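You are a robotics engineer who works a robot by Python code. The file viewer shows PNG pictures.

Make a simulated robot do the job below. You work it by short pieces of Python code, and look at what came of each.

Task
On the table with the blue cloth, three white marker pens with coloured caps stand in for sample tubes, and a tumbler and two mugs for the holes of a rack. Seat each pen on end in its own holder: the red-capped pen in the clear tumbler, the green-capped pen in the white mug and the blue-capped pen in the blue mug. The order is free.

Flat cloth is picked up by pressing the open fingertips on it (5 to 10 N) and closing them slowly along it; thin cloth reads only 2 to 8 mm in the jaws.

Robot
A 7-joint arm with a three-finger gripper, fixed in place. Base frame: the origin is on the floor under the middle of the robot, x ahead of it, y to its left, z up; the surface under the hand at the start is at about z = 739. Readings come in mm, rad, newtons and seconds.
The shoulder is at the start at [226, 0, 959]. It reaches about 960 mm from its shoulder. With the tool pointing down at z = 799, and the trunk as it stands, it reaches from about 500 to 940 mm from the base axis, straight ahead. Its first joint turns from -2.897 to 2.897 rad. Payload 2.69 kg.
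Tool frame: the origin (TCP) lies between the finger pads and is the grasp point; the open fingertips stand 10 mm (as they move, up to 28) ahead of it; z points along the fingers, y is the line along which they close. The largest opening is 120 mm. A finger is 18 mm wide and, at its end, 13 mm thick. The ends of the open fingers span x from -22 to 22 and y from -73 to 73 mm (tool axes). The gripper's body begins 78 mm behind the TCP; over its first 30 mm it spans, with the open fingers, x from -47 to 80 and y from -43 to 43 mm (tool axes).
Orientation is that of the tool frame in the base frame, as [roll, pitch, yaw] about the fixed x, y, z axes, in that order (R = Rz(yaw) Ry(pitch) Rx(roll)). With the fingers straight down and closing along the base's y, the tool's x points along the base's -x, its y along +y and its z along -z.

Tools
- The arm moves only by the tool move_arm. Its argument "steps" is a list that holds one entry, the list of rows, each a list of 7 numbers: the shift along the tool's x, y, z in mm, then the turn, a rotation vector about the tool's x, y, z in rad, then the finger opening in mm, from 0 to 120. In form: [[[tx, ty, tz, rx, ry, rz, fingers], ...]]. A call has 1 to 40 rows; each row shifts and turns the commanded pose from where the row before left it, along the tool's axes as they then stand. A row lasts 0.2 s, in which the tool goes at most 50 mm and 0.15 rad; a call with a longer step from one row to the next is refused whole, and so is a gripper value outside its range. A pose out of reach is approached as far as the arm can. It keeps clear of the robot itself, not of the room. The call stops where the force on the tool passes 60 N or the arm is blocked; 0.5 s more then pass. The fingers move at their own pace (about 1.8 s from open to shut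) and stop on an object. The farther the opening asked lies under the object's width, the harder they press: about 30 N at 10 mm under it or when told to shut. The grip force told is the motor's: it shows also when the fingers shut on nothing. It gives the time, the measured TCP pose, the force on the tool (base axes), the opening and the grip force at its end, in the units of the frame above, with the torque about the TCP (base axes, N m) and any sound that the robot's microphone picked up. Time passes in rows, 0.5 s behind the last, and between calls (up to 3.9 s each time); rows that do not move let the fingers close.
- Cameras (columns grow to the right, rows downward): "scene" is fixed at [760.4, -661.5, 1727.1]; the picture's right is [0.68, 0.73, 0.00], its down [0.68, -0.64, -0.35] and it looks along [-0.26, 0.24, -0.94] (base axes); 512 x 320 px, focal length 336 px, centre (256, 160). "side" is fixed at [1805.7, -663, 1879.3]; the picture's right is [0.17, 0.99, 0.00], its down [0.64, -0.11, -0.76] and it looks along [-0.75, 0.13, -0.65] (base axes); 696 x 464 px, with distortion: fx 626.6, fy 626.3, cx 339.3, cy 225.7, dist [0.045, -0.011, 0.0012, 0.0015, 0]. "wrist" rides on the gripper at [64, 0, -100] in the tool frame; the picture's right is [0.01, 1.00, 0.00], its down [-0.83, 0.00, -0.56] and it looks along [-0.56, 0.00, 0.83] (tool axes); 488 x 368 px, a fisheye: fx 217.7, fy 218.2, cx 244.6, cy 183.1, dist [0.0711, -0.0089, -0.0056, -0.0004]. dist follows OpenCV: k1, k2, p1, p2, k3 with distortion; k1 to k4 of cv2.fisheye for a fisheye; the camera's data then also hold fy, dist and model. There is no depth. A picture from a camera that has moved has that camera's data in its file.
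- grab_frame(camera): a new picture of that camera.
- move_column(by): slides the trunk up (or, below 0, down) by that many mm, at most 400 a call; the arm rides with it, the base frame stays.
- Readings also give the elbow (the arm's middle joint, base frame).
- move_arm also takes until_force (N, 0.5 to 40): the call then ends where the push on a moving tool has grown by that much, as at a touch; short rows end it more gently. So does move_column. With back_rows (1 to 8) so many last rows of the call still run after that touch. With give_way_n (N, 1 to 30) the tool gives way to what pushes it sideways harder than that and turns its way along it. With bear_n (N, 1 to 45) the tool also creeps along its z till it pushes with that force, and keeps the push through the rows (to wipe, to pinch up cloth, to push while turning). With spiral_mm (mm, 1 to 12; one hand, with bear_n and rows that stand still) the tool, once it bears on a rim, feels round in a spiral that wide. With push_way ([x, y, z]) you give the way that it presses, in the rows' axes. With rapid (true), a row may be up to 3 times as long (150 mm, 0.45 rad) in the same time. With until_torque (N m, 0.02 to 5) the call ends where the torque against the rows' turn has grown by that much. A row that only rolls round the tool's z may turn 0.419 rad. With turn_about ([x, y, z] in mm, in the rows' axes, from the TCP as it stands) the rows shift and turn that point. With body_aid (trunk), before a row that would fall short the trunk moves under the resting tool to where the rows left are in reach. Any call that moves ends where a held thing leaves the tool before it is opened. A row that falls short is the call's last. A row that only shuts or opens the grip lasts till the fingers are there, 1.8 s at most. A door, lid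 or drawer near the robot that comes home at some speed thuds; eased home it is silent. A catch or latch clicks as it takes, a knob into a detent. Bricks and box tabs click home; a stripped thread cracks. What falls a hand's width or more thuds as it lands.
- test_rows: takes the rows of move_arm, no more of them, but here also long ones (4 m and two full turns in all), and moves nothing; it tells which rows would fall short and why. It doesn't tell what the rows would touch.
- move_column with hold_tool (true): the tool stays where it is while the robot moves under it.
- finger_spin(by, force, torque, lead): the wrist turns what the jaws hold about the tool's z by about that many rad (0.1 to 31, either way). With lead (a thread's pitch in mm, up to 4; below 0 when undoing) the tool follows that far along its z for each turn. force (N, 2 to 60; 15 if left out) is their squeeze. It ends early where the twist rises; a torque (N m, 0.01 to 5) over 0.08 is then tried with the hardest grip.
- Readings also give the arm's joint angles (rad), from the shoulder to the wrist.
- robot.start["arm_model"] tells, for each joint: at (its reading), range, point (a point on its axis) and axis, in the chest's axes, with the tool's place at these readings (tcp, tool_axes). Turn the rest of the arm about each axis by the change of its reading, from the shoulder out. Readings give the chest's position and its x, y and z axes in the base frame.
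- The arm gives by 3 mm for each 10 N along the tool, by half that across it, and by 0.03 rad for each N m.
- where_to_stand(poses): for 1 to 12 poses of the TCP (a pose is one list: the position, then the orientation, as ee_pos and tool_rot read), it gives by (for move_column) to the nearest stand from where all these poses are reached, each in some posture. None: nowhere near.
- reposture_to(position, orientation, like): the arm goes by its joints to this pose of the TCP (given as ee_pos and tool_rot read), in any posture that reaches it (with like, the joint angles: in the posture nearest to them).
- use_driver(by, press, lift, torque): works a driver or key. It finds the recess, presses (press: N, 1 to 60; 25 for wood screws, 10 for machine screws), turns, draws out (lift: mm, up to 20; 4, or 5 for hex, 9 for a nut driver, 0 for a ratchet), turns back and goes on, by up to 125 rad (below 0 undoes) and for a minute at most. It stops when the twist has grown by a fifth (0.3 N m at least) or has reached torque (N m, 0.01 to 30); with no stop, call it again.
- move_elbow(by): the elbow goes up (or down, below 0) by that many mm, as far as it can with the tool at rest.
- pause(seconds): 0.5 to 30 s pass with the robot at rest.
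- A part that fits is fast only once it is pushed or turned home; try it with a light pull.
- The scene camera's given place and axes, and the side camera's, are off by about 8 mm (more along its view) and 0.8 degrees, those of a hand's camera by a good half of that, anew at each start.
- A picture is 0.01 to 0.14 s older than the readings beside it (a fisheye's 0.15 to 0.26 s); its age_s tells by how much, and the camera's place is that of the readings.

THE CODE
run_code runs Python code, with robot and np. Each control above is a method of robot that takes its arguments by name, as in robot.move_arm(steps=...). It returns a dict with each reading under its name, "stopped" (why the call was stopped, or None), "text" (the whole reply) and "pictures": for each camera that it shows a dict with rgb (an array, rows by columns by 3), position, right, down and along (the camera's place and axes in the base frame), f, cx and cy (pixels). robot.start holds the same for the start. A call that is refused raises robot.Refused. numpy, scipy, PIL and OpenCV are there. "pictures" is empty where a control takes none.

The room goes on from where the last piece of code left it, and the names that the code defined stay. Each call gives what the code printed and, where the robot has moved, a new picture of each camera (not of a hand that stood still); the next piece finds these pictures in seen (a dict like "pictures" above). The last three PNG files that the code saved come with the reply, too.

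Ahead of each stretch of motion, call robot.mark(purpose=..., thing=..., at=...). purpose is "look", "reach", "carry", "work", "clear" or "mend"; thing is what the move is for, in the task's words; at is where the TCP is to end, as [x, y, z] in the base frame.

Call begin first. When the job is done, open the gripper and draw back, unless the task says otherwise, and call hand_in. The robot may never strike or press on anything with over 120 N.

Request:
begin()

```text
The code runs in /workdir/runs/start0.
time_s: 0.0
ee_pos: [333.6, -462.3, 969.0]
tool_rot: [3.14, 0.001, -3.141]
force: [0.4, -0.4, -0.7]
moment: [0.03, 0.0, 0.02]
gripper_width: 119.9
grip_force: 0.0
joint angles: [0.469, 1.833, 1.162, 1.676, -1.895, -1.934, -2.26]
elbow: [518.9, -184.2, 1067.5]
trunk travel left (down, up): [-536.0, 78.0]
chest position: [125.5, -0.6, 958.5]
chest axes: [[1.0, 0.0002, 0.0], [-0.0002, 1.0, 0.0], [0.0, 0.0, 1.0]]
at 0 s; pictures: scene, wrist, side
```

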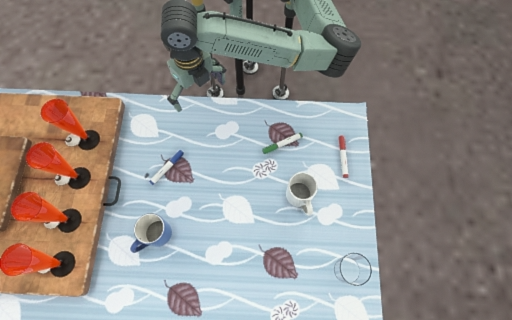

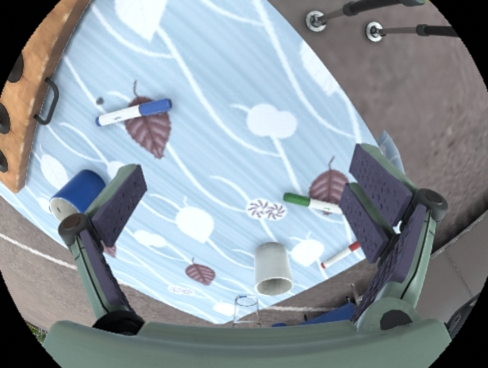

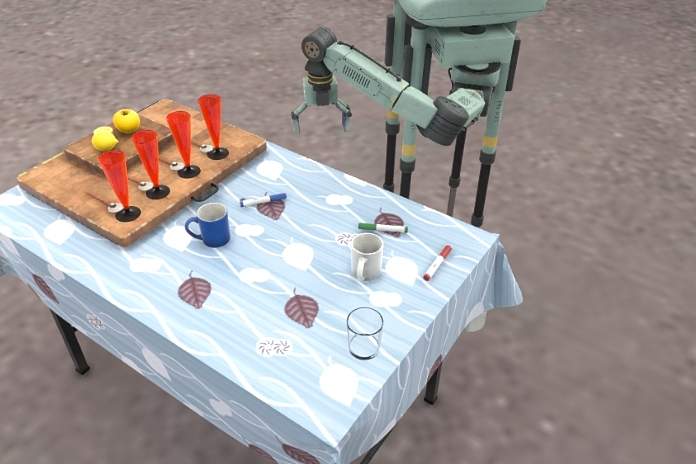

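```python
import numpy as np, cv2, json
from PIL import Image
S=robot.start
for k,v in S.items():
    if k not in('pictures',): print(k, v)
for k,p in S['pictures'].items():
    print(k,{a:b for a,b in p.items() if a!='rgb'},p['rgb'].shape)
def save(rgb,name,box=None,sc=3):
    im=Image.fromarray(np.asarray(rgb).astype(np.uint8))
    if box: im=im.crop(box)
    im=im.resize((int(im.width*sc),int(im.height*sc)),Image.BICUBIC); im.save(name)
P=S['pictures']
save(P['scene']['rgb'],'scene.png',(100,90,400,320),4)
save(P['side']['rgb'],'side.png',(170,160,490,380),4)
save(P['wrist']['rgb'],'wrist.png',None,3)
```

```text
stopped None
text time_s: 0.0
ee_pos: [333.6, -462.3, 969.0]
tool_rot: [3.14, 0.001, -3.141]
force: [0.4, -0.4, -0.7]
moment: [0.03, 0.0, 0.02]
gripper_width: 119.9
grip_force: 0.0
joint angles: [0.469, 1.833, 1.162, 1.676, -1.895, -1.934, -2.26]
elbow: [518.9, -184.2, 1067.5]
trunk travel left (down, up): [-536.0, 78.0]
chest position: [125.5, -0.6, 958.5]
chest axes: [[1.0, 0.0002, 0.0], [-0.0002, 1.0, 0.0], [0.0, 0.0, 1.0]]
time_s 0.0
ee_pos [333.6, -462.3, 969.0]
tool_rot [3.14, 0.001, -3.141]
force [0.4, -0.4, -0.7]
moment [0.03, 0.0, 0.02]
gripper_width 119.9
grip_force 0.0
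joint angles [0.469, 1.833, 1.162, 1.676, -1.895, -1.934, -2.26]
elbow [518.9, -184.2, 1067.5]
trunk travel left (down, up) [-536.0, 78.0]
chest position [125.5, -0.6, 958.5]
chest axes [[1.0, 0.0002, 0.0], [-0.0002, 1.0, 0.0], [0.0, 0.0, 1.0]]
arm_model {'at': [0.46984, 1.83312, 1.16221, 1.67482, -1.8949, -1.93313, -2.2595], 'range': [[-2.86234, 2.86234], [-1.15192, 2.16421], [-2.56563, 2.56563], [0.03491, 2.56563], [-2.86234, 2.86234], [-2.00713, 2.00713], [-3.00197, 3.00197]], 'point': [[100.0, 0.0, 100.0], [100.0, 0.0, 0.0], [193.0, -47.2, 28.0], [392.1, -184.6, 106.9], [352.1, -286.0, 158.3], [206.6, -462.7, 245.1], [206.6, -462.7, 175.1]], 'axis': [[0.0, 0.0, -1.0], [-0.4527, -0.8917, 0.0], [0.8612, -0.4372, 0.2593], [0.0323, -0.4621, -0.8863], [-0.594, -0.722, 0.3548], [-0.7723, 0.6353, -0.0001], [-0.0001, -0.0003, -1.0]], 'slides': [False, False, False, False, False, False, False], 'tcp': [206.6, -462.8, 9.7], 'tool_axes': [[-1.0, -0.0003, 0.0001], [-0.0003, 1.0, -0.0003], [-0.0001, -0.0003, -1.0]]}
scene {'position': array([ 760.4, -661.5, 1727.1]), 'right': array([0.6815, 0.7318, 0.    ]), 'down': array([ 0.6842, -0.6372, -0.3546]), 'along': array([-0.2595,  0.2417, -0.935 ]), 'f': 336.5, 'cx': 256.0, 'cy': 160.0, 'age_s': 0.085} (320, 512, 3)
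wrist {'position': array([ 269.8, -461.9, 1069.4]), 'right': array([-5.4e-03,  1.0e+00, -1.0e-04]), 'down': array([0.8311, 0.0045, 0.5561]), 'along': array([ 0.5561,  0.0029, -0.8311]), 'f': 217.7, 'cx': 244.6, 'cy': 183.1, 'fy': 218.2, 'dist': array([ 0.0711, -0.0089, -0.0056, -0.0004]), 'model': 'fisheye', 'age_s': 0.227} (368, 488, 3)
side {'position': array([1805.7, -663. , 1879.3]), 'right': array([0.1682, 0.9858, 0.    ]), 'down': array([ 0.639 , -0.109 , -0.7614]), 'along': array([-0.7506,  0.1281, -0.6483]), 'f': 626.6, 'cx': 339.3, 'cy': 225.7, 'fy': 626.3, 'dist': array([ 0.045 , -0.011 ,  0.0012,  0.0015,  0.    ]), 'model': 'radial', 'age_s': 0.113} (464, 696, 3)
at 0 s; pictures: scene.png, side.png, wrist.png
```

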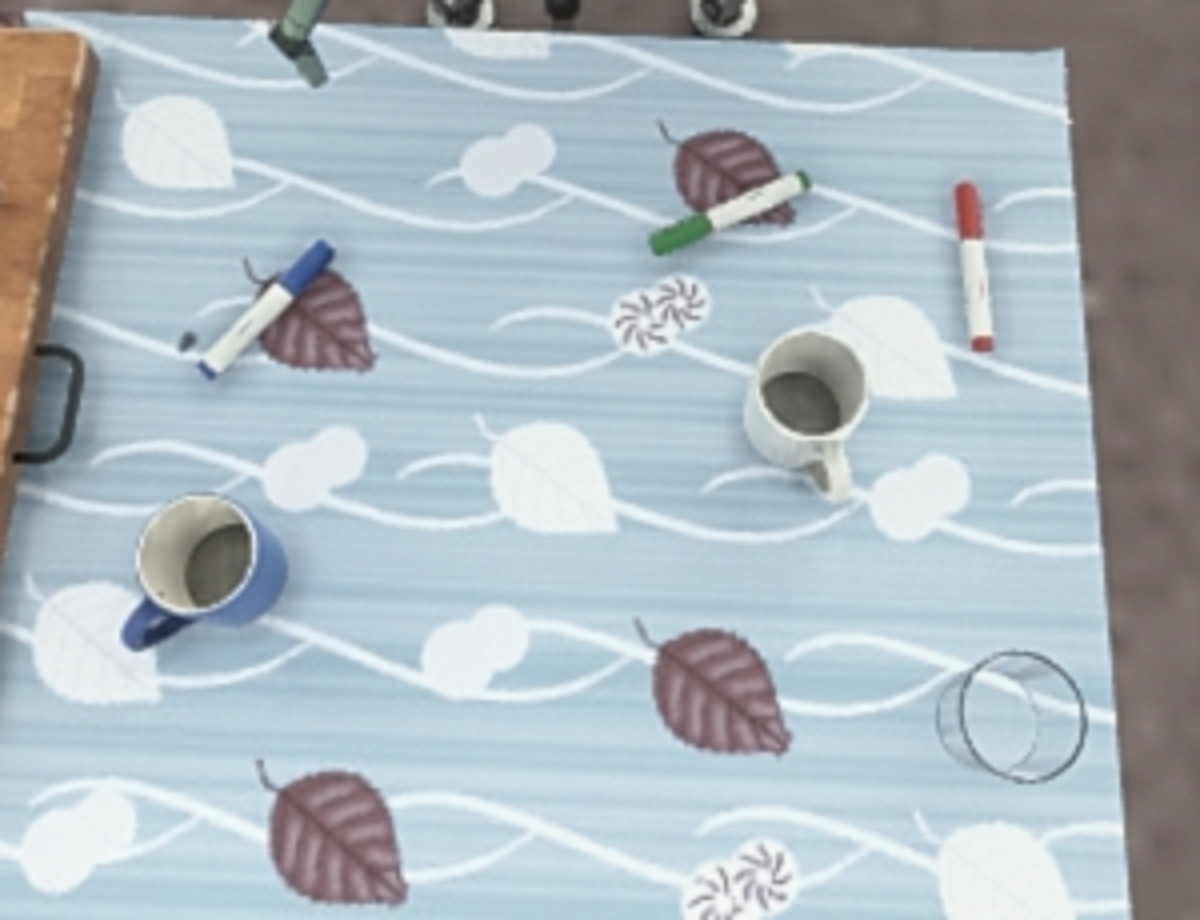

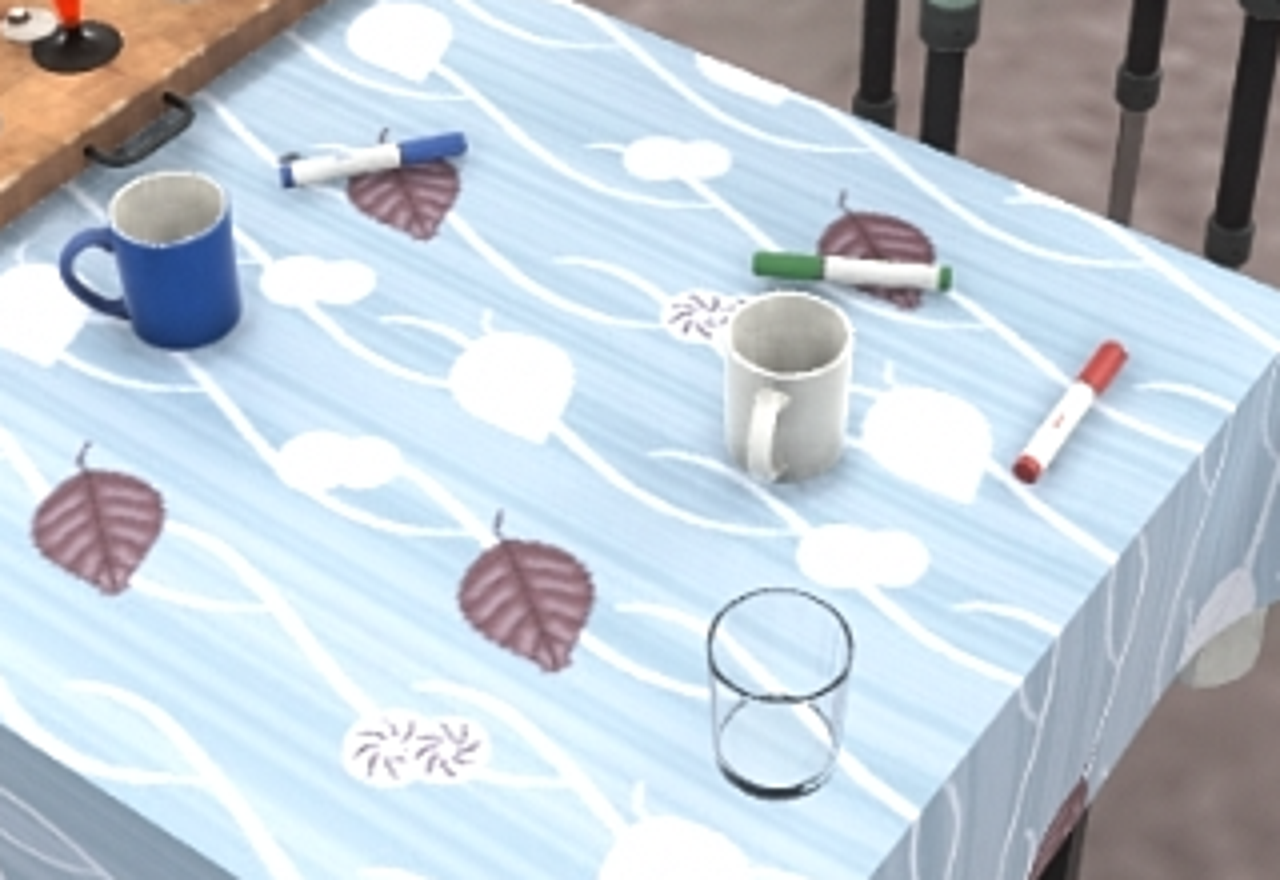

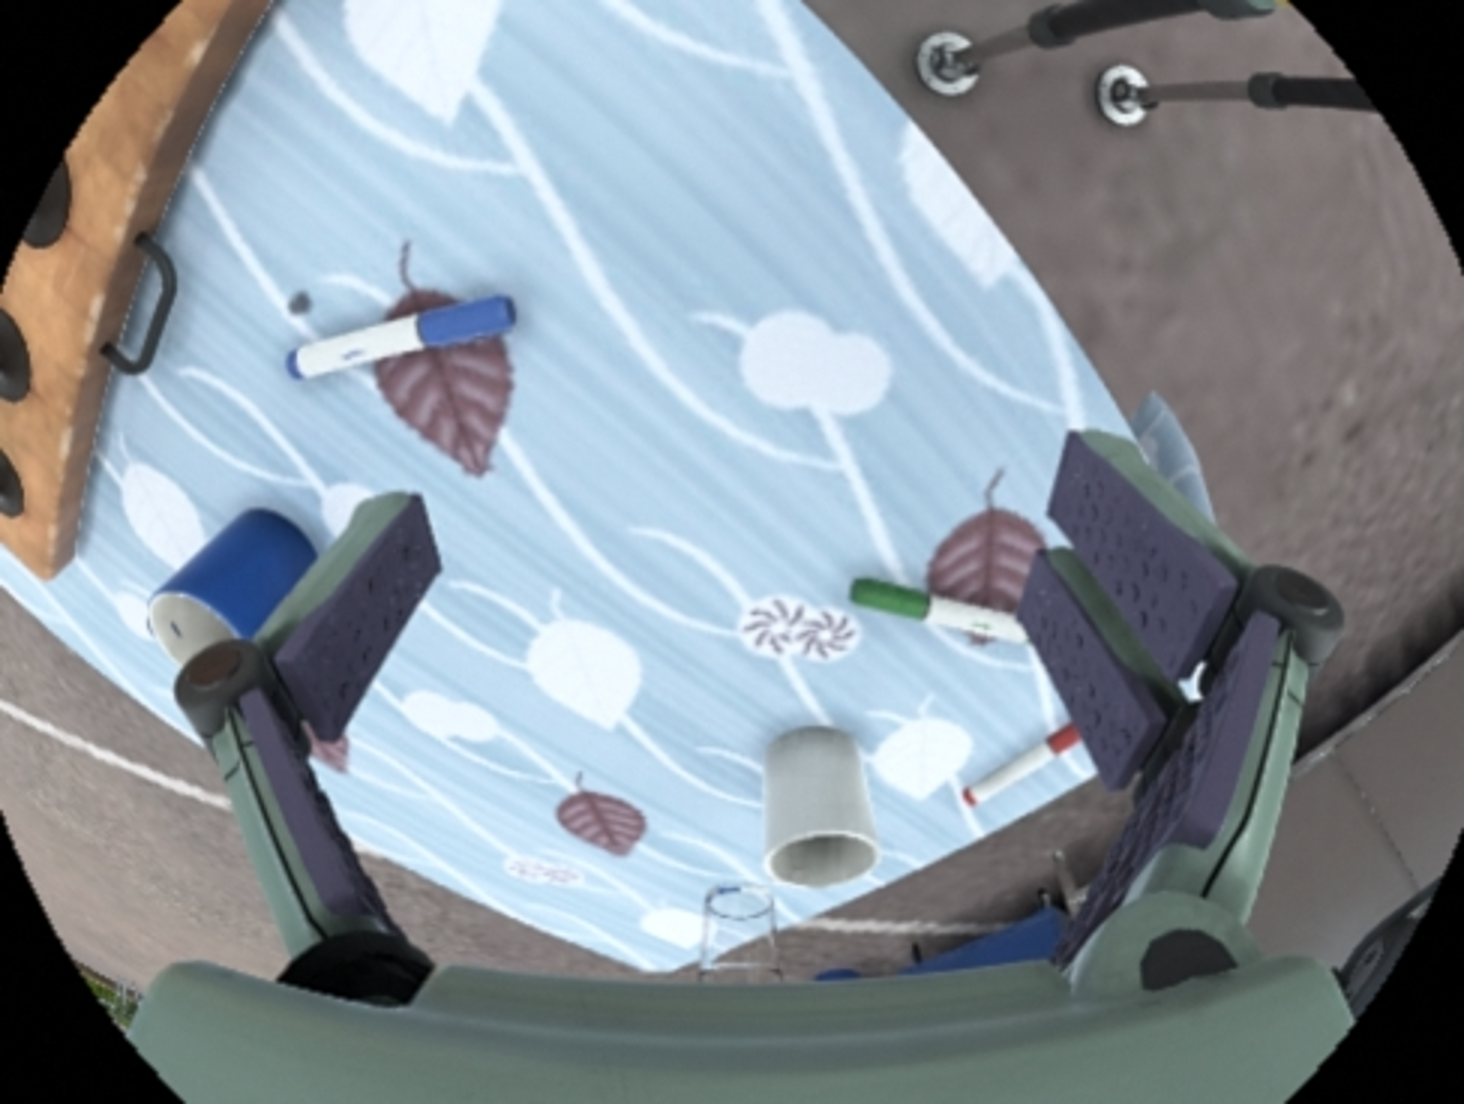

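```python
from scipy.spatial.transform import Rotation as Rot
from scipy.optimize import least_squares
def camR(c):
    M=np.stack([c['right'],c['down'],c['along']],1)
    U,_,Vt=np.linalg.svd(M); return U@Vt
def camK(c): return np.array([[c['f'],0,c['cx']],[0,c.get('fy',c['f']),c['cy']],[0,0,1.]])
def ray(c,u,v):
    K=camK(c); pt=np.array([[[u,v]]],float)
    if c.get('model')=='fisheye': n=cv2.fisheye.undistortPoints(pt,K,np.array(c['dist']))[0,0]
    elif 'dist' in c: n=cv2.undistortPoints(pt,K,np.array(c['dist']))[0,0]
    else: n=np.array([(u-c['cx'])/c['f'],(v-c['cy'])/c['f']])
    d=camR(c)@np.array([n[0],n[1],1.]); return np.array(c['position'],float),d/np.linalg.norm(d)
def proj(c,P):
    P=np.atleast_2d(np.array(P,float)); Q=(P-c['position'])@camR(c); K=camK(c)
    if c.get('model')=='fisheye':
        r=np.hypot(Q[:,0],Q[:,1]); th=np.arctan2(r,Q[:,2]); k=c['dist']
        td=th*(1+k[0]*th**2+k[1]*th**4+k[2]*th**6+k[3]*th**8); s=td/np.maximum(r,1e-9)
        return np.stack([K[0,0]*Q[:,0]*s+K[0,2],K[1,1]*Q[:,1]*s+K[1,2]],1)
    return cv2.projectPoints(Q.reshape(-1,1,3),np.zeros(3),np.zeros(3),K,np.array(c.get('dist',np.zeros(5)),float))[0][:,0]
def onz(c,u,v,z):
    o,d=ray(c,u,v); return o+d*(z-o[2])/d[2]
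def tri(obs):
    A=np.zeros((3,3));b=np.zeros(3);L=[]
    for c,(u,v) in obs:
        o,d=ray(c,u,v);M=np.eye(3)-np.outer(d,d);A+=M;b+=M@o;L.append((o,M))
    p=np.linalg.solve(A,b); return p,[round(float(np.linalg.norm(M@(p-o))),1) for o,M in L]
np.set_printoptions(precision=2,suppress=True,linewidth=150)
sc=lambda x,y:(100+x/4-.5,90+y/4-.5)
sd=lambda x,y:(170+x/4-.5,160+y/4-.5)
wr=lambda x,y:(x/3-.5,y/3-.5)
pts={
'blue_cap':(sc(328,246),sd(466,143),wr(513,311)),
'blue_end':(sc(203,374),sd(281,176),wr(289,365)),
'blue_joint':(sc(288,289),sd(401,153),wr(419,331)),
'green_cap':(sc(652,245),sd(754,264),wr(852,591)),
'green_joint':(sc(709,222),sd(824,268),wr(928,607)),
'green_end':(sc(810,179),sd(951,278),None),
'red_cap':(sc(965,183),sd(1117,347),None),
'red_joint':(sc(971,238),sd(1088,388),wr(1052,746)),
'red_end':(sc(983,350),sd(1025,472),wr(966,798)),
'bluemug_rim':(sc(196,553),sd(170,208),None),
'whitemug_rim':(sc(811,383),sd(790,334),wr(822,859)),
'tumbler_rim':(sc(1023,717),sd(781,643),None),
'leaf1tip':(sc(376,368),sd(428,239),wr(484,476)),
'leaf1stem':(sc(247,260),sd(386,130),wr(408,241)),
'leaf2stem':(sc(661,122),sd(843,191),wr(999,470)),
'leaf3stem':(sc(637,620),sd(501,511),wr(580,772)),
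'leaf3tip':(sc(788,752),sd(562,671),wr(628,856)),
'leaf4stem':(sc(259,760),sd(88,443),None),
'spot':(sc(187,342),sd(290,158),wr(299,302)),
'wleaftip':(sc(233,186),sd(419,81),wr(449,126)),
'wleaf2tip':(sc(617,533),sd(544,443),wr(609,730)),
'wleaf3tip':(sc(956,397),sd(973,502),wr(922,799)),
}
cams=[P['scene'],P['side'],P['wrist']]
for k,v in pts.items():
    obs=[(c,x) for c,x in zip(cams,v) if x]
    z=748 if k.split('_')[0] in('blue','green','red') else (835 if 'rim' in k else 739)
    print(k,*tri(obs),[onz(c,*x,z)[:2].round(0) for c,x in obs])
```

```text
blue_cap [ 330.19 -567.02  760.61] [16.9, 12.3, 7.7] [array([ 307., -559.]), array([ 333., -571.]), array([ 341., -573.])]
blue_end [ 347.65 -701.14  761.59] [17.3, 13.3, 7.7] [array([ 325., -694.]), array([ 349., -708.]), array([ 359., -716.])]
blue_joint [ 337.2  -614.37  763.59] [17.0, 13.1, 7.4] [array([ 314., -604.]), array([ 336., -620.]), array([ 348., -627.])]
green_cap [ 498.06 -385.6   758.98] [16.9, 12.4, 8.5] [array([ 480., -372.]), array([ 504., -388.]), array([ 515., -388.])]
green_joint [ 512.04 -337.97  758.28] [14.5, 11.0, 6.8] [array([ 496., -326.]), array([ 516., -341.]), array([ 528., -336.])]
green_end [ 522.86 -243.61  735.3 ] [8.0, 8.0] [array([ 525., -240.]), array([ 541., -257.])]
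red_cap [ 610.34 -151.89  733.83] [6.4, 6.4] [array([ 612., -152.]), array([ 629., -165.])]
red_joint [ 660.16 -197.28  756.13] [14.5, 8.6, 9.5] [array([ 647., -184.]), array([ 664., -196.]), array([ 678., -197.])]
red_end [ 726.11 -257.09  754.03] [12.8, 8.7, 7.9] [array([ 715., -247.]), array([ 732., -258.]), array([ 744., -257.])]
bluemug_rim [ 450.35 -776.18  808.62] [4.8, 4.8] [array([ 459., -768.]), array([ 483., -778.])]
whitemug_rim [ 664.54 -397.27  839.76] [11.9, 9.9, 6.9] [array([ 654., -388.]), array([ 674., -400.]), array([ 684., -399.])]
tumbler_rim [ 901.73 -447.26  815.16] [4.2, 4.2] [array([ 899., -448.]), array([ 920., -456.])]
leaf1tip [ 425.34 -602.34  750.48] [14.9, 12.2, 6.8] [array([ 407., -594.]), array([ 428., -609.]), array([ 439., -609.])]
leaf1stem [ 292.27 -621.46  750.84] [17.9, 12.8, 7.9] [array([ 268., -613.]), array([ 295., -628.]), array([ 301., -630.])]
leaf2stem [ 421.45 -304.81  749.6 ] [16.8, 10.0, 8.8] [array([ 403., -289.]), array([ 424., -306.]), array([ 433., -306.])]
leaf3stem [ 693.25 -583.51  744.94] [13.0, 11.5, 7.4] [array([ 681., -577.]), array([ 702., -588.]), array([ 713., -589.])]
leaf3tip [ 828.44 -563.34  742.13] [11.0, 10.0, 8.2] [array([ 818., -561.]), array([ 838., -568.]), array([ 850., -564.])]
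leaf4stem [ 566.07 -843.64  709.54] [5.5, 5.5] [array([ 572., -833.]), array([ 596., -844.])]
spot [ 315.28 -694.12  751.28] [17.6, 12.5, 8.3] [array([ 291., -688.]), array([ 317., -701.]), array([ 326., -705.])]
wleaftip [ 238.47 -591.83  754.08] [19.8, 13.1, 9.1] [array([ 209., -582.]), array([ 237., -598.]), array([ 246., -600.])]
wleaf2tip [ 638.48 -551.3   746.35] [12.7, 11.0, 7.4] [array([ 626., -545.]), array([ 646., -554.]), array([ 658., -558.])]
wleaf3tip [ 736.71 -293.63  744.12] [12.0, 8.9, 7.5] [array([ 726., -286.]), array([ 744., -294.]), array([ 754., -294.])]
at 0 s; pictures: none, as the robot has not moved
```

```python
def pose(r): return np.array(r['ee_pos'],float),Rot.from_euler('xyz',r['tool_rot']).as_matrix()
def corr(c,x):
    # x: translation (cam axes, mm), rotation vector (cam axes)
    R=camR(c); R2=R@Rot.from_rotvec(x[3:6]).as_matrix(); d=dict(c)
    d['position']=np.array(c['position'])+R@x[:3]; d['right'],d['down'],d['along']=R2.T; return d
names=list(pts)
def kind(k): return 'pen' if k.split('_')[0] in('blue','green','red') else ('rim' if 'rim' in k else 'flat')
def res(x):
    cs=[corr(c,x[6*i:6*i+6]) for i,c in enumerate(cams)]; zt=x[18]; r=[]
    for j,k in enumerate(names):
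        p=x[19+3*j:22+3*j]
        for c,o in zip(cs,pts[k]):
            if o: r+=list((proj(c,p)[0]-o)/0.7)
        if kind(k)=='flat': r.append((p[2]-zt)/.2)
        if kind(k)=='pen': r.append((p[2]-zt-9)/2)
    for i,(a,b) in enumerate([(6,.009),(6,.009),(3,.005)]):
        r+=list(x[6*i:6*i+3]/(np.array([a,a,1.6*a])))+list(x[6*i+3:6*i+6]/b)
    r.append((zt-739)/2)
    return np.array(r)
x0=np.r_[np.zeros(18),739,np.concatenate([tri([(c,x) for c,x in zip(cams,pts[k]) if x])[0] for k in names])]
sol=least_squares(res,x0,x_scale='jac',loss='soft_l1'); x=sol.x
print(sol.cost,[ (x[6*i:6*i+3],np.degrees(x[6*i+3:6*i+6])) for i in range(3)],x[18])
for j,k in enumerate(names): print(k,x[19+3*j:22+3*j])
CAL={'scene':x[:6].copy(),'side':x[6:12].copy(),'wrist':x[12:18].copy()}; ZT=x[18]
def ortho(c,z,x0=100,x1=1050,y0=-1000,y1=-50,s=1.0):
    xs=np.arange(x0,x1,s); ys=np.arange(y1,y0,-s); X,Y=np.meshgrid(xs,ys)
    Pn=np.stack([X.ravel(),Y.ravel(),np.full(X.size,z)],1)
    if c.get('model')=='fisheye': uv=proj(c,Pn)
    else:
        Q=(Pn-c['position'])@camR(c); a=Q[:,0]/Q[:,2]; b=Q[:,1]/Q[:,2]; r2=a*a+b*b
        k1,k2,p1,p2,k3=c.get('dist',np.zeros(5)); g=1+k1*r2+k2*r2**2
        uv=np.stack([c['f']*(a*g+2*p1*a*b+p2*(r2+2*a*a))+c['cx'],c.get('fy',c['f'])*(b*g+p1*(r2+2*b*b)+2*p2*a*b)+c['cy']],1)
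    uv=uv.astype(np.float32).reshape(X.shape+(2,))
    return cv2.remap(np.asarray(c['rgb']).astype(np.uint8),uv[...,0],uv[...,1],cv2.INTER_CUBIC)
for n in CAL: Image.fromarray(ortho(corr(P[n],CAL[n]),ZT)).save('o_'+n+'.png')
```

```text
16.86820641534473 [(array([ 2.56,  4.16, -1.27]), array([-1.29,  0.31, -0.61])), (array([ 0.24,  0.99, -0.61]), array([-0.08,  0.01,  0.11])), (array([ 0.13, -2.75,  2.34]), array([-0.08,  0.01,  0.14]))] 740.085634583031
blue_cap [ 339.01 -571.67  748.75]
blue_end [ 356.6  -708.33  750.41]
blue_joint [ 345.34 -621.19  750.76]
green_cap [ 509.96 -388.71  749.6 ]
green_joint [ 523.29 -339.92  749.52]
green_end [ 549.82 -257.6   749.62]
red_cap [ 635.66 -167.15  749.03]
red_joint [ 671.83 -199.2   749.7 ]
red_end [ 738.68 -259.4   748.99]
bluemug_rim [ 487.14 -778.37  834.82]
whitemug_rim [ 677.98 -400.26  834.83]
tumbler_rim [ 922.31 -455.55  833.45]
leaf1tip [ 435.83 -607.38  740.08]
leaf1stem [ 300.21 -626.86  740.07]
leaf2stem [ 430.93 -307.37  740.08]
leaf3stem [ 707.55 -588.22  740.08]
leaf3tip [ 843.21 -568.61  740.08]
leaf4stem [ 601.16 -843.95  740.08]
spot [ 323.9  -700.7   740.09]
wleaftip [ 245.48 -597.28  740.09]
wleaf2tip [ 652.2  -555.9   740.09]
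wleaf3tip [ 749.72 -296.1   740.07]
at 0 s; pictures: o_scene.png, o_side.png, o_wrist.png
```

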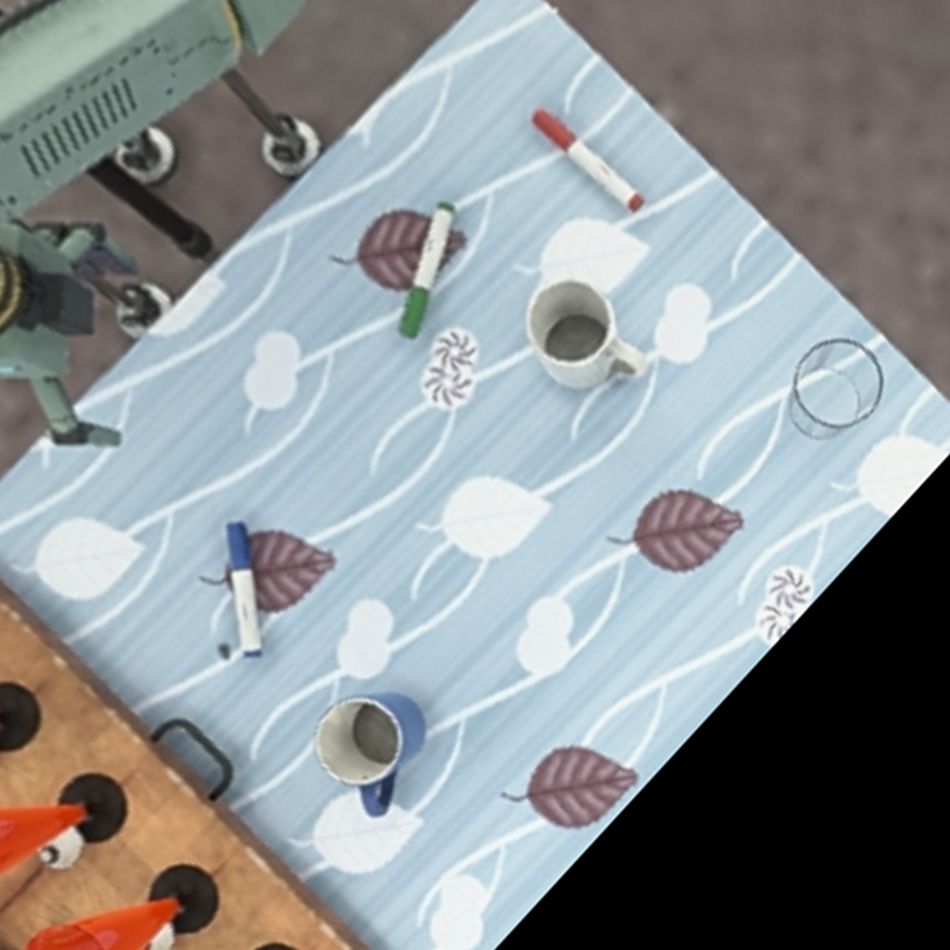

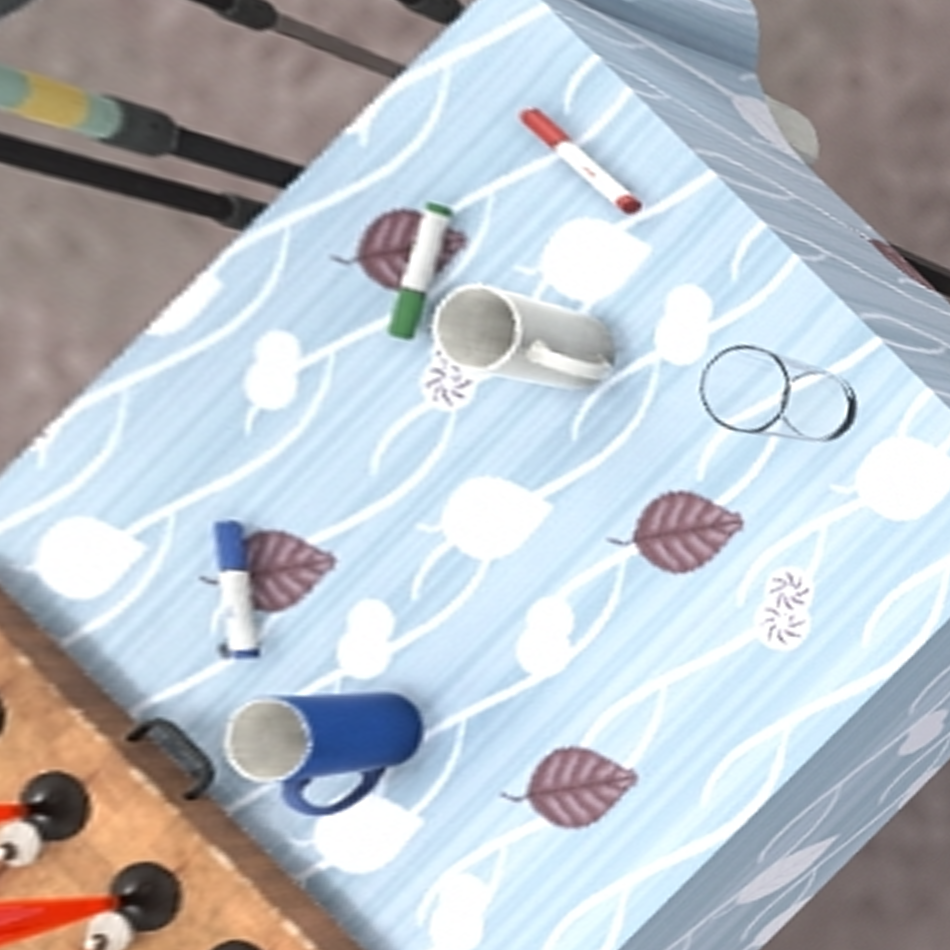

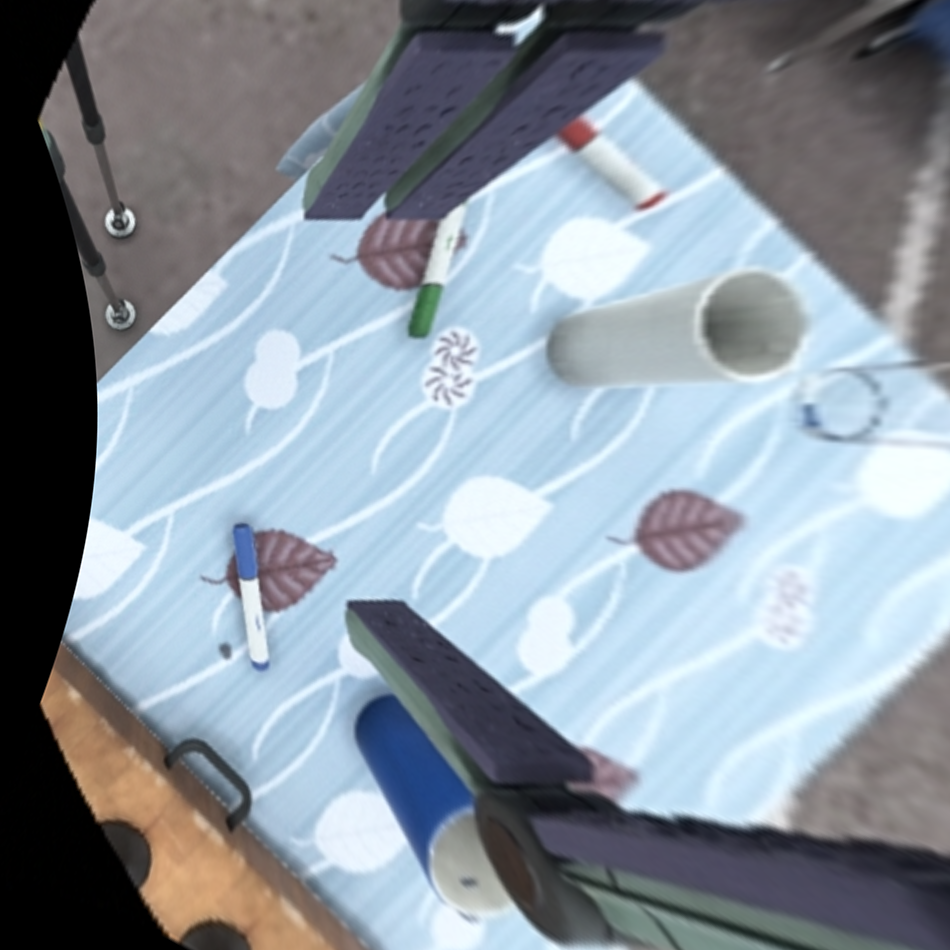

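```python
C0={n:corr(P[n],CAL[n]) for n in CAL}
for a,b in [((54,111),(210,98)),((40,156),(179,116)),((26,207),(146,135)),((16,260),(112,157))]:
    print('glass top',tri([(C0['scene'],a),(C0['side'],b)]))
H={'blue':np.array([487.1,-778.4,835]),'green':np.array([678,-400.3,835]),'red':np.array([922.3,-455.5,833.5])}
tiles=[]
for k,h in H.items():
    row=[]
    for n in('scene','side'):
        im=ortho(C0[n],h[2],h[0]-60,h[0]+60,h[1]-60,h[1]+60,.3)[:400,:400].copy()
        cv2.circle(im,(200,200),int(40/.3),(255,0,0),1); row.append(im)
    tiles.append(np.vstack(row))
Image.fromarray(np.hstack(tiles)).save('rims.png')
save(P['side']['rgb'],'arm.png',(270,0,560,230),4)
AM=S['arm_model']; AT=np.array(AM['at']); RG=np.array(AM['range']); PT=np.array(AM['point']); AX=np.array(AM['axis']); AX/=np.linalg.norm(AX,axis=1)[:,None]
CH=np.array(S['chest position'])
def fk(q,ch=None):
    ch=CH if ch is None else np.array(ch)
    R=np.eye(3);t=np.zeros(3);ps=[];ax=[]
    for i in range(7):
        ps.append(R@PT[i]+t+ch);ax.append(R@AX[i])
        Ri=Rot.from_rotvec(AX[i]*(q[i]-AT[i])).as_matrix()
        t=t+R@(PT[i]-Ri@PT[i]);R=R@Ri
    return R@np.array(AM['tcp'])+t+ch,R@np.array(AM['tool_axes']).T,np.array(ps),np.array(ax)
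print(fk(S['joint angles']))
```

```text
glass top (array([ 146.44, -759.47,  981.8 ]), [1.5, 1.5])
glass top (array([ 223.37, -846.95,  976.08]), [1.9, 1.9])
glass top (array([ 311.25, -931.4 ,  978.25]), [2.8, 2.8])
glass top (array([  394.72, -1009.62,   972.28]), [0.8, 0.8])
(array([ 332.34, -462.95,  968.13]), array([[-1., -0.,  0.],
       [-0.,  1.,  0.],
       [-0.,  0., -1.]]), array([[ 225.5 ,   -0.6 , 1058.5 ],
       [ 225.5 ,   -0.6 ,  958.5 ],
       [ 318.54,  -47.72,  986.49],
       [ 517.77, -184.96, 1065.37],
       [ 477.72, -286.34, 1116.76],
       [ 332.15, -463.  , 1203.53],
       [ 332.2 , -462.95, 1133.53]]), array([[ 0.  ,  0.  , -1.  ],
       [-0.45, -0.89,  0.  ],
       [ 0.86, -0.44,  0.26],
       [ 0.03, -0.46, -0.89],
       [-0.59, -0.72,  0.35],
       [-0.77,  0.64, -0.  ],
       [ 0.  ,  0.  , -1.  ]]))
at 0 s; pictures: rims.png, arm.png
```

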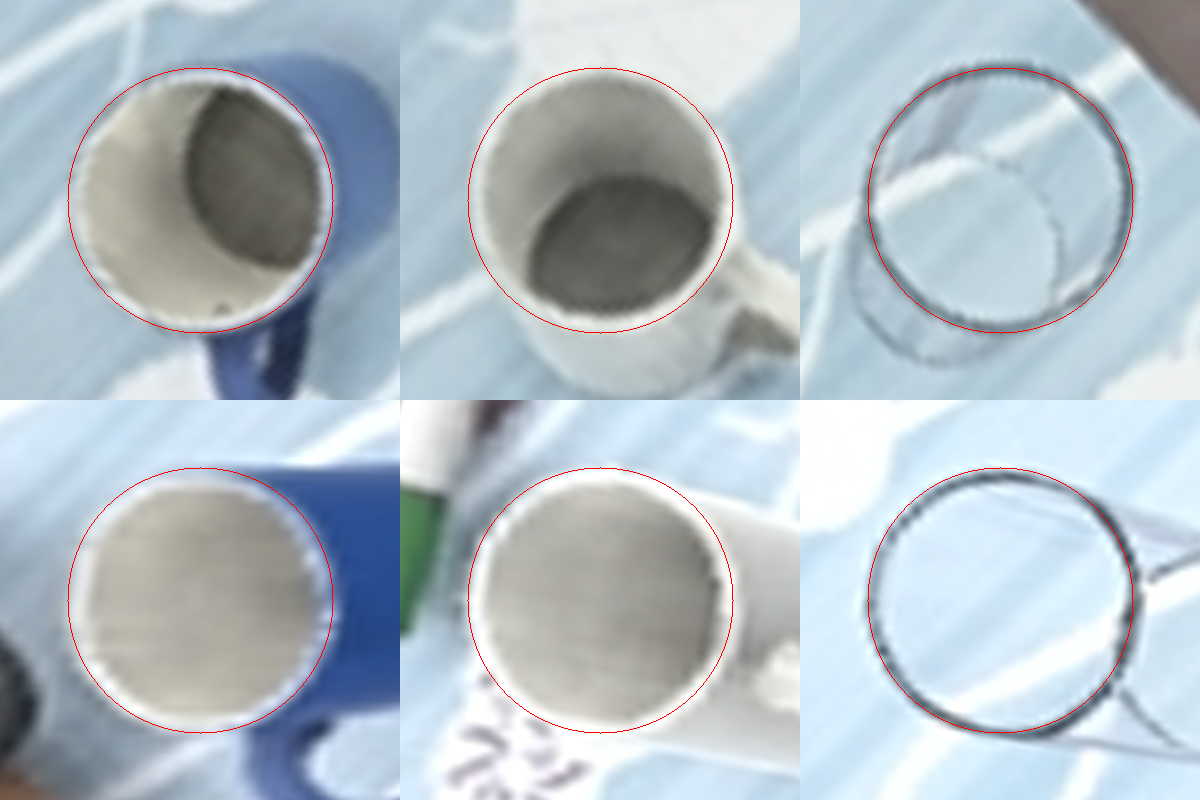

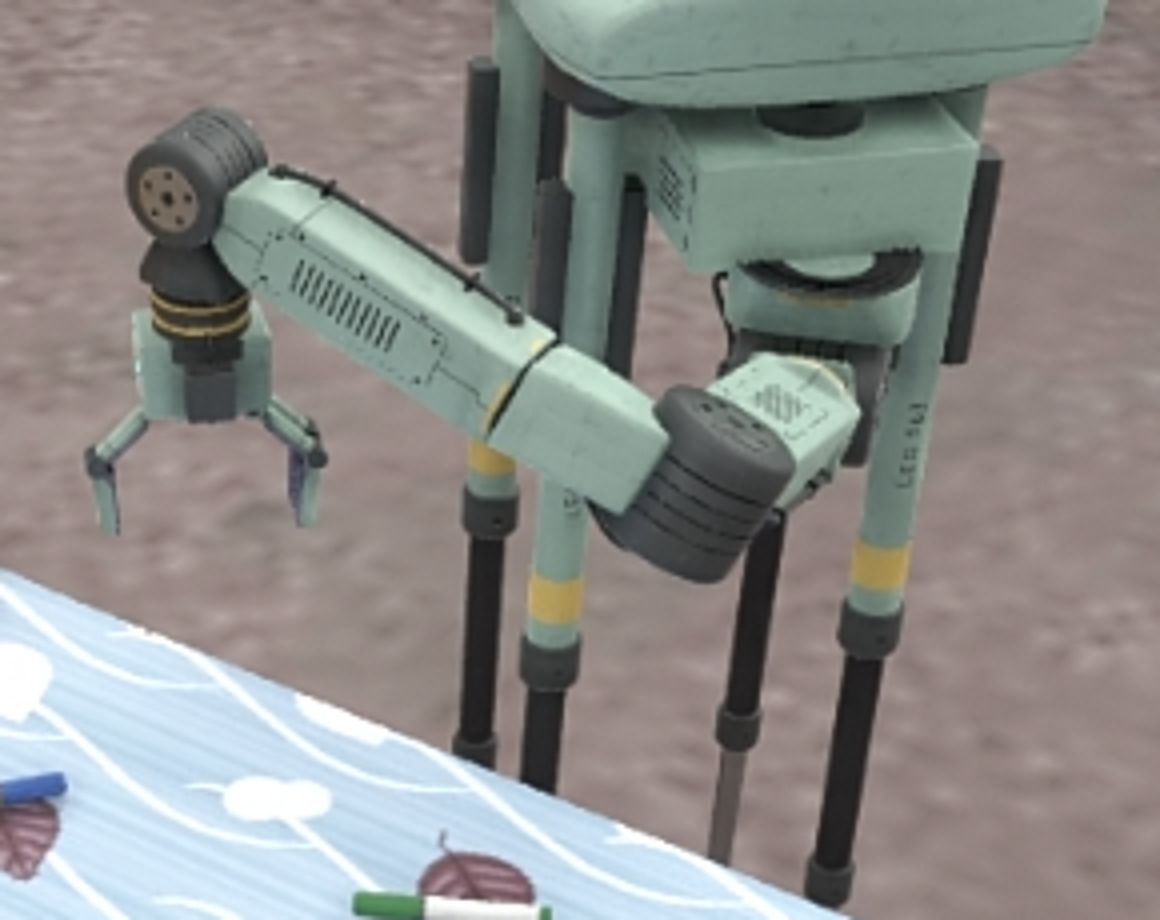

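```python
from scipy.interpolate import CubicSpline, PchipInterpolator
def Rtool(psi,tilt):
    # tool down with tool x at azimuth psi (deg); tilt (deg) >0 swings the fingers toward psi and lifts tool x
    a=np.radians(psi); R0=np.array([[np.cos(a),np.sin(a),0],[np.sin(a),-np.cos(a),0],[0,0,-1.]]).T
    return R0@Rot.from_rotvec([0,np.radians(tilt),0]).as_matrix()
print(Rtool(0,75))
def path(wps,vmax=42,wmax=.135,nmin=2):
    # wps: rows [x,y,z,psi,tilt,grip]
    W=np.array(wps,float)
    def cost(a,b): return max(np.linalg.norm(a[:3]-b[:3])/vmax,Rot.from_matrix(Rtool(*a[3:5]).T@Rtool(*b[3:5])).magnitude()/wmax,1e-6)
    s=np.r_[0,np.cumsum([cost(a,b) for a,b in zip(W,W[1:])])]
    f=PchipInterpolator(s,W); u=np.linspace(0,s[-1],300); D=f(u)
    c=np.r_[0,np.cumsum([cost(a,b) for a,b in zip(D,D[1:])])]
    n=nmin
    while True:
        w=np.ones(n); 
        for i,g in enumerate((.4,.75)):
            if i<n: w[i]=min(w[i],g); w[-1-i]=min(w[-1-i],g)
        if w.sum()>=c[-1]: break
        n+=1
    return f(np.interp(np.cumsum(w)/w.sum()*c[-1],c,u))
def torows(p,R,D):
    rows=[]
    for d in D:
        R2=Rtool(*d[3:5]); rows.append([float(v) for v in np.r_[R.T@(d[:3]-p),Rot.from_matrix(R.T@R2).as_rotvec(),np.clip(d[5],0,120)]]); p,R=d[:3],R2
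    return rows
def ik(q,p,R,ch=None):
    q=np.array(q,float)
    for _ in range(40):
        pp,RR,ps,ax=fk(q,ch); e=np.r_[(p-pp)/1000,Rot.from_matrix(R@RR.T).as_rotvec()]
        if np.linalg.norm(e)<1e-5: break
        J=np.vstack([np.cross(ax,pp-ps).T/1000,ax.T]); q=np.clip(q+J.T@np.linalg.solve(J@J.T+1e-4*np.eye(6),e),RG[:,0],RG[:,1])
    return q,np.linalg.norm(e)
def sim(q,D,every=4,ch=None):
    for i,d in enumerate(D):
        q,e=ik(q,d[:3],Rtool(*d[3:5]),ch); ps=fk(q,ch)[2]
        if i%every==every-1 or i==len(D)-1 or e>1e-3: print(i,d[:5].round(0),q,'elb',ps[3].round(0),'wr',ps[5].round(0),'ERR %.3f'%e if e>1e-3 else '')
    return q
PEN={k:(x[19+3*names.index(k+'_cap'):][:3].copy(),x[19+3*names.index(k+'_end'):][:3].copy()) for k in('blue','green','red')}
DG=16; LP=137; ZG=20.5
def grasp(k,sg):
    a,b=PEN[k]; u=(a-b)[:2]; u/=np.linalg.norm(u); g=a[:2]-DG*u
    return g,np.degrees(np.arctan2(sg*u[1],sg*u[0]))
def place(k,az,sg,ztail,off,al=15):
    # pen tail at height ztail, off mm beyond the holder's middle along az
    psi=az if sg>0 else az+180; tl=sg*(90-al); R=Rtool(psi,tl); u=np.array([np.cos(np.radians(az)),np.sin(np.radians(az)),0])
    tail=np.r_[H[k][:2],ztail]+off*u
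    return np.r_[tail-R@np.array([-sg*(LP-DG),0,ZG]),psi,tl]
q=np.array(S['joint angles']); cur=np.r_[S['ee_pos'],180,0,120]
for k,sg,az in(('blue',1,-55),('green',-1,-95),('red',1,-25)):
    g,psi=grasp(k,sg); print('==',k,g,psi)
    pre=np.r_[g,840,psi,0,50]; gr=np.r_[g,769,psi,0,50]
    mid=(cur+pre)/2; mid[2]=max(mid[2],930)
    q=sim(q,path([cur,mid,pre,gr]))
    top=np.r_[place(k,az,sg,860,5),0]; mid=(gr+top)/2; mid[2]=960
    print(' carry'); q=sim(q,path([gr,pre,mid,top]))
    low=np.r_[place(k,az,sg,748,-4),0]; print(' lower'); q=sim(q,path([top,low]))
    cur=low.copy(); cur[:3]+=-40*Rtool(*low[3:5])[:,2]+[0,0,40]; q=sim(q,path([low,cur]))
```

```text
[[ 0.26  0.    0.97]
 [ 0.   -1.    0.  ]
 [ 0.97  0.   -0.26]]
== blue [ 341.05 -587.54] 97.3352492168466
3 [ 336. -497.  952.  157.    0.] [ 0.55  1.79  1.19  1.58 -1.8  -1.95 -1.81] elb [ 506. -210. 1048.] wr [ 336. -497. 1187.] 
7 [ 338. -542.  916.  128.    0.] [ 0.64  1.73  1.24  1.45 -1.69 -1.92 -1.22] elb [ 490. -238. 1026.] wr [ 338. -542. 1152.] 
11 [ 341. -586.  855.   98.    0.] [ 0.72  1.65  1.32  1.32 -1.59 -1.84 -0.63] elb [ 472. -263.  995.] wr [ 341. -586. 1090.] 
14 [ 341. -588.  769.   97.    0.] [ 0.7   1.53  1.4   1.38 -1.5  -1.73 -0.62] elb [ 480. -258.  950.] wr [ 341. -588. 1004.] 
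 carry
3 [ 349. -598.  886.   90.    4.] [ 0.81  1.71  1.32  1.13 -1.62 -1.92 -0.39] elb [ 446. -281. 1018.] wr [ 349. -613. 1121.] 
5 [ 363. -616.  913.   76.   11.] [ 0.99  1.82  1.46  0.76 -1.66 -2.01  0.05] elb [ 388. -310. 1051.] wr [ 352. -658. 1145.] ERR 0.002
6 [ 370. -625.  923.   69.   14.] [ 1.13  1.88  1.68  0.49 -1.73 -2.01  0.32] elb [ 339. -327. 1064.] wr [ 350. -678. 1151.] ERR 0.017
7 [ 377. -635.  930.   62.   17.] [ 1.32  1.87  1.87  0.16 -1.73 -2.01  0.64] elb [ 278. -346. 1054.] wr [ 343. -687. 1153.] ERR 0.059
8 [ 384. -644.  937.   55.   21.] [ 1.33  1.88  1.95  0.18 -1.74 -2.01  0.76] elb [ 275. -346. 1055.] wr [ 328. -690. 1153.] ERR 0.091
9 [ 391. -653.  943.   49.   24.] [ 1.41  1.85  2.04  0.06 -1.68 -2.01  0.96] elb [ 249. -351. 1043.] wr [ 314. -691. 1149.] ERR 0.145
10 [ 398. -662.  948.   42.   27.] [ 0.93  2.15  1.89  1.18 -1.82 -2.01  0.5 ] elb [ 383. -267. 1145.] wr [ 258. -606. 1154.] ERR 0.314
11 [ 405. -671.  952.   35.   31.] [ 1.17  1.94  1.96  0.65 -1.6  -2.01  0.9 ] elb [ 329. -327. 1075.] wr [ 292. -684. 1119.] ERR 0.273
12 [ 412. -680.  956.   28.   34.] [ 0.9   2.16  1.89  1.34 -1.68 -2.01  0.67] elb [ 389. -260. 1151.] wr [ 231. -584. 1127.] ERR 0.281
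13 [ 419. -690.  960.   21.   37.] [-2.86 -1.15  1.62  0.03  1.87 -2.01 -3.  ] elb [552. -58. 814.] wr [ 862. -170.  666.] ERR 2.546
14 [ 426. -699.  963.   14.   41.] [-2.86 -1.15  1.56  0.03  1.81 -2.01 -3.  ] elb [551. -57. 812.] wr [ 862. -170.  665.] ERR 2.679
15 [ 433. -708.  966.    8.   44.] [ 2.86 -1.15  2.57  2.57  2.86 -1.94  1.02] elb [548. 112. 839.] wr [ 340.  180. 1127.] ERR 1.740
16 [ 440. -717.  969.    1.   48.] [ 2.86 -1.15  2.57  2.57  2.86 -1.96  1.21] elb [548. 112. 839.] wr [ 340.  180. 1127.] ERR 1.756
17 [ 447. -726.  972.   -6.   51.] [ 2.86 -1.15  2.57  2.57  2.86 -1.97  1.39] elb [548. 112. 839.] wr [ 340.  180. 1127.] ERR 1.766
18 [ 454. -736.  974.  -13.   54.] [ 2.86 -1.15  2.57  2.57  2.86 -1.98  1.57] elb [548. 112. 839.] wr [ 340.  180. 1127.] ERR 1.772
19 [ 461. -745.  977.  -20.   58.] [ 2.86 -1.15  2.57  2.57  2.86 -1.99  1.74] elb [548. 112. 839.] wr [ 340.  180. 1127.] ERR 1.772
20 [ 468. -754.  979.  -27.   61.] [ 2.86 -1.15  2.57  2.57  2.86 -1.99  1.9 ] elb [548. 112. 839.] wr [ 340.  180. 1127.] ERR 1.767
21 [ 475. -763.  980.  -33.   64.] [ 2.86 -1.15  2.57  2.57  2.86 -2.    2.04] elb [548. 112. 839.] wr [ 340.  180. 1127.] ERR 1.758
22 [ 482. -772.  981.  -40.   68.] [ 2.86 -1.15  2.57  2.57  2.86 -2.    2.17] elb [548. 112. 839.] wr [ 340.  180. 1127.] ERR 1.744
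23 [ 489. -781.  982.  -47.   71.] [ 0.81  1.93  1.82  1.19 -0.75 -1.11  1.64] elb [ 436. -271. 1076.] wr [ 337. -618. 1058.] 
25 [ 497. -792.  982.  -55.   75.] [ 0.74  1.91  1.83  1.24 -0.65 -0.94  1.62] elb [ 455. -256. 1071.] wr [ 366. -606. 1043.] 
 lower
3 [ 492. -785.  884.  -55.   75.] [ 0.73  1.79  1.9   1.31 -0.45 -0.97  1.44] elb [ 466. -262. 1025.] wr [ 362. -599.  945.] 
4 [ 491. -785.  870.  -55.   75.] [ 0.73  1.77  1.91  1.31 -0.43 -0.98  1.42] elb [ 467. -263. 1018.] wr [ 361. -598.  931.] 
2 [ 469. -753.  921.  -55.   75.] [ 0.67  1.87  1.85  1.49 -0.51 -1.07  1.43] elb [ 477. -241. 1057.] wr [ 339. -567.  981.] 
== green [ 514.62 -373.4 ] 73.08828019813059
3 [ 477. -691.  927.  -34.   63.] [ 0.72  1.93  1.78  1.46 -0.85 -1.45  1.46] elb [ 459. -250. 1078.] wr [ 303. -574. 1035.] 
7 [ 486. -613.  930.   -8.   47.] [ 0.74  1.93  1.68  1.33 -1.15 -1.81  1.32] elb [ 451. -255. 1082.] wr [ 315. -590. 1089.] 
11 [ 495. -534.  928.   19.   32.] [ 0.63  1.92  1.56  1.29 -1.44 -2.01  1.  ] elb [ 477. -230. 1081.] wr [ 378. -574. 1128.] 
15 [ 505. -456.  911.   45.   16.] [ 0.36  1.87  1.44  1.47 -1.72 -1.98  0.51] elb [ 533. -155. 1070.] wr [ 458. -503. 1137.] 
19 [ 514. -378.  858.   72.    1.] [-0.01  1.72  1.34  1.83 -1.78 -1.77  0.03] elb [ 580.  -33. 1021.] wr [ 513. -381. 1093.] 
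22 [ 515. -373.  769.   73.    0.] [-0.04  1.6   1.48  1.91 -1.63 -1.65 -0.  ] elb [586. -20. 974.] wr [ 515. -373. 1004.] 
 carry
3 [ 530. -378.  893.   74.   -7.] [-0.08  1.71  1.24  1.82 -1.8  -1.72  0.05] elb [ 582.   -6. 1020.] wr [ 538. -349. 1126.] 
7 [ 594. -395.  959.   79.  -37.] [-0.23  1.53  1.04  1.78 -1.77 -1.47  0.18] elb [583.  53. 963.] wr [ 621. -256. 1148.] 
11 [ 658. -412.  981.   84.  -66.] [-0.29  1.24  0.94  1.77 -1.71 -1.14  0.35] elb [566.  71. 861.] wr [ 682. -197. 1075.] 
13 [ 677. -417.  982.   85.  -75.] [-0.28  1.14  0.91  1.75 -1.71 -1.04  0.43] elb [557.  66. 829.] wr [ 696. -190. 1043.] 
 lower
3 [ 677. -409.  884.   85.  -75.] [-0.35  0.95  1.01  1.79 -1.66 -1.01  0.58] elb [521.  77. 764.] wr [ 697. -182.  945.] 
4 [ 677. -408.  870.   85.  -75.] [-0.36  0.92  1.02  1.79 -1.65 -1.01  0.61] elb [515.  77. 756.] wr [ 697. -181.  931.] 
2 [ 681. -369.  921.   85.  -75.] [-0.41  0.99  0.96  1.82 -1.72 -1.08  0.55] elb [523.  99. 779.] wr [ 701. -143.  981.] 
== red [ 647.58 -177.83] 138.15705793661715
3 [ 672. -320.  929.   99.  -56.] [-0.53  1.22  1.02  2.   -1.52 -1.23  0.08] elb [538. 149. 853.] wr [ 643. -128. 1061.] 
7 [ 661. -258.  927.  116.  -31.] [-0.55  1.51  1.05  2.02 -1.56 -1.55 -0.33] elb [548. 163. 953.] wr [ 608. -148. 1129.] 
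11 [ 651. -195.  885.  133.   -7.] [-0.54  1.63  1.18  1.92 -1.69 -1.81 -0.6 ] elb [551. 154. 992.] wr [ 631. -175. 1118.] 
15 [ 648. -178.  769.  138.    0.] [-0.57  1.5   1.4   1.96 -1.57 -1.76 -0.65] elb [547. 163. 938.] wr [ 648. -178. 1004.] 
 carry
3 [ 662. -192.  886.  130.    4.] [-0.44  1.67  1.24  1.75 -1.77 -1.94 -0.49] elb [ 562.  122. 1007.] wr [ 672. -203. 1121.] 
7 [ 712. -241.  929.  102.   17.] [-0.14  1.94  1.51  1.29 -1.86 -2.01  0.19] elb [ 563.   10. 1089.] wr [ 726. -306. 1155.] 
11 [ 761. -290.  951.   74.   29.] [ 0.19  2.04  1.84  0.94 -1.72 -2.01  0.85] elb [ 539.  -97. 1112.] wr [ 730. -401. 1156.] 
15 [ 811. -338.  965.   46.   42.] [ 0.34  2.04  1.96  0.89 -1.46 -1.84  1.31] elb [ 523. -139. 1110.] wr [ 701. -453. 1139.] 
19 [ 861. -387.  975.   18.   55.] [ 0.28  2.08  2.    1.09 -1.25 -1.49  1.52] elb [ 526. -119. 1122.] wr [ 677. -447. 1109.] 
23 [ 911. -436.  981.  -10.   68.] [ 0.14  2.08  2.02  1.25 -0.97 -0.99  1.57] elb [ 539.  -77. 1122.] wr [ 695. -399. 1069.] 
26 [ 937. -462.  982.  -25.   75.] [ 0.08  2.03  2.02  1.22 -0.74 -0.67  1.54] elb [ 552.  -58. 1103.] wr [ 731. -366. 1043.] 
 lower
3 [ 930. -459.  884.  -25.   75.] [ 0.06  1.88  2.05  1.3  -0.46 -0.74  1.34] elb [ 571.  -54. 1052.] wr [ 724. -363.  945.] 
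4 [ 929. -459.  870.  -25.   75.] [ 0.06  1.86  2.05  1.3  -0.43 -0.74  1.32] elb [ 573.  -54. 1044.] wr [ 723. -363.  931.] 
2 [ 894. -442.  921.  -25.   75.] [-0.02  1.99  2.    1.49 -0.51 -0.81  1.33] elb [ 561.  -26. 1091.] wr [ 688. -346.  981.]
at 0 s; pictures: none, as the robot has not moved
```

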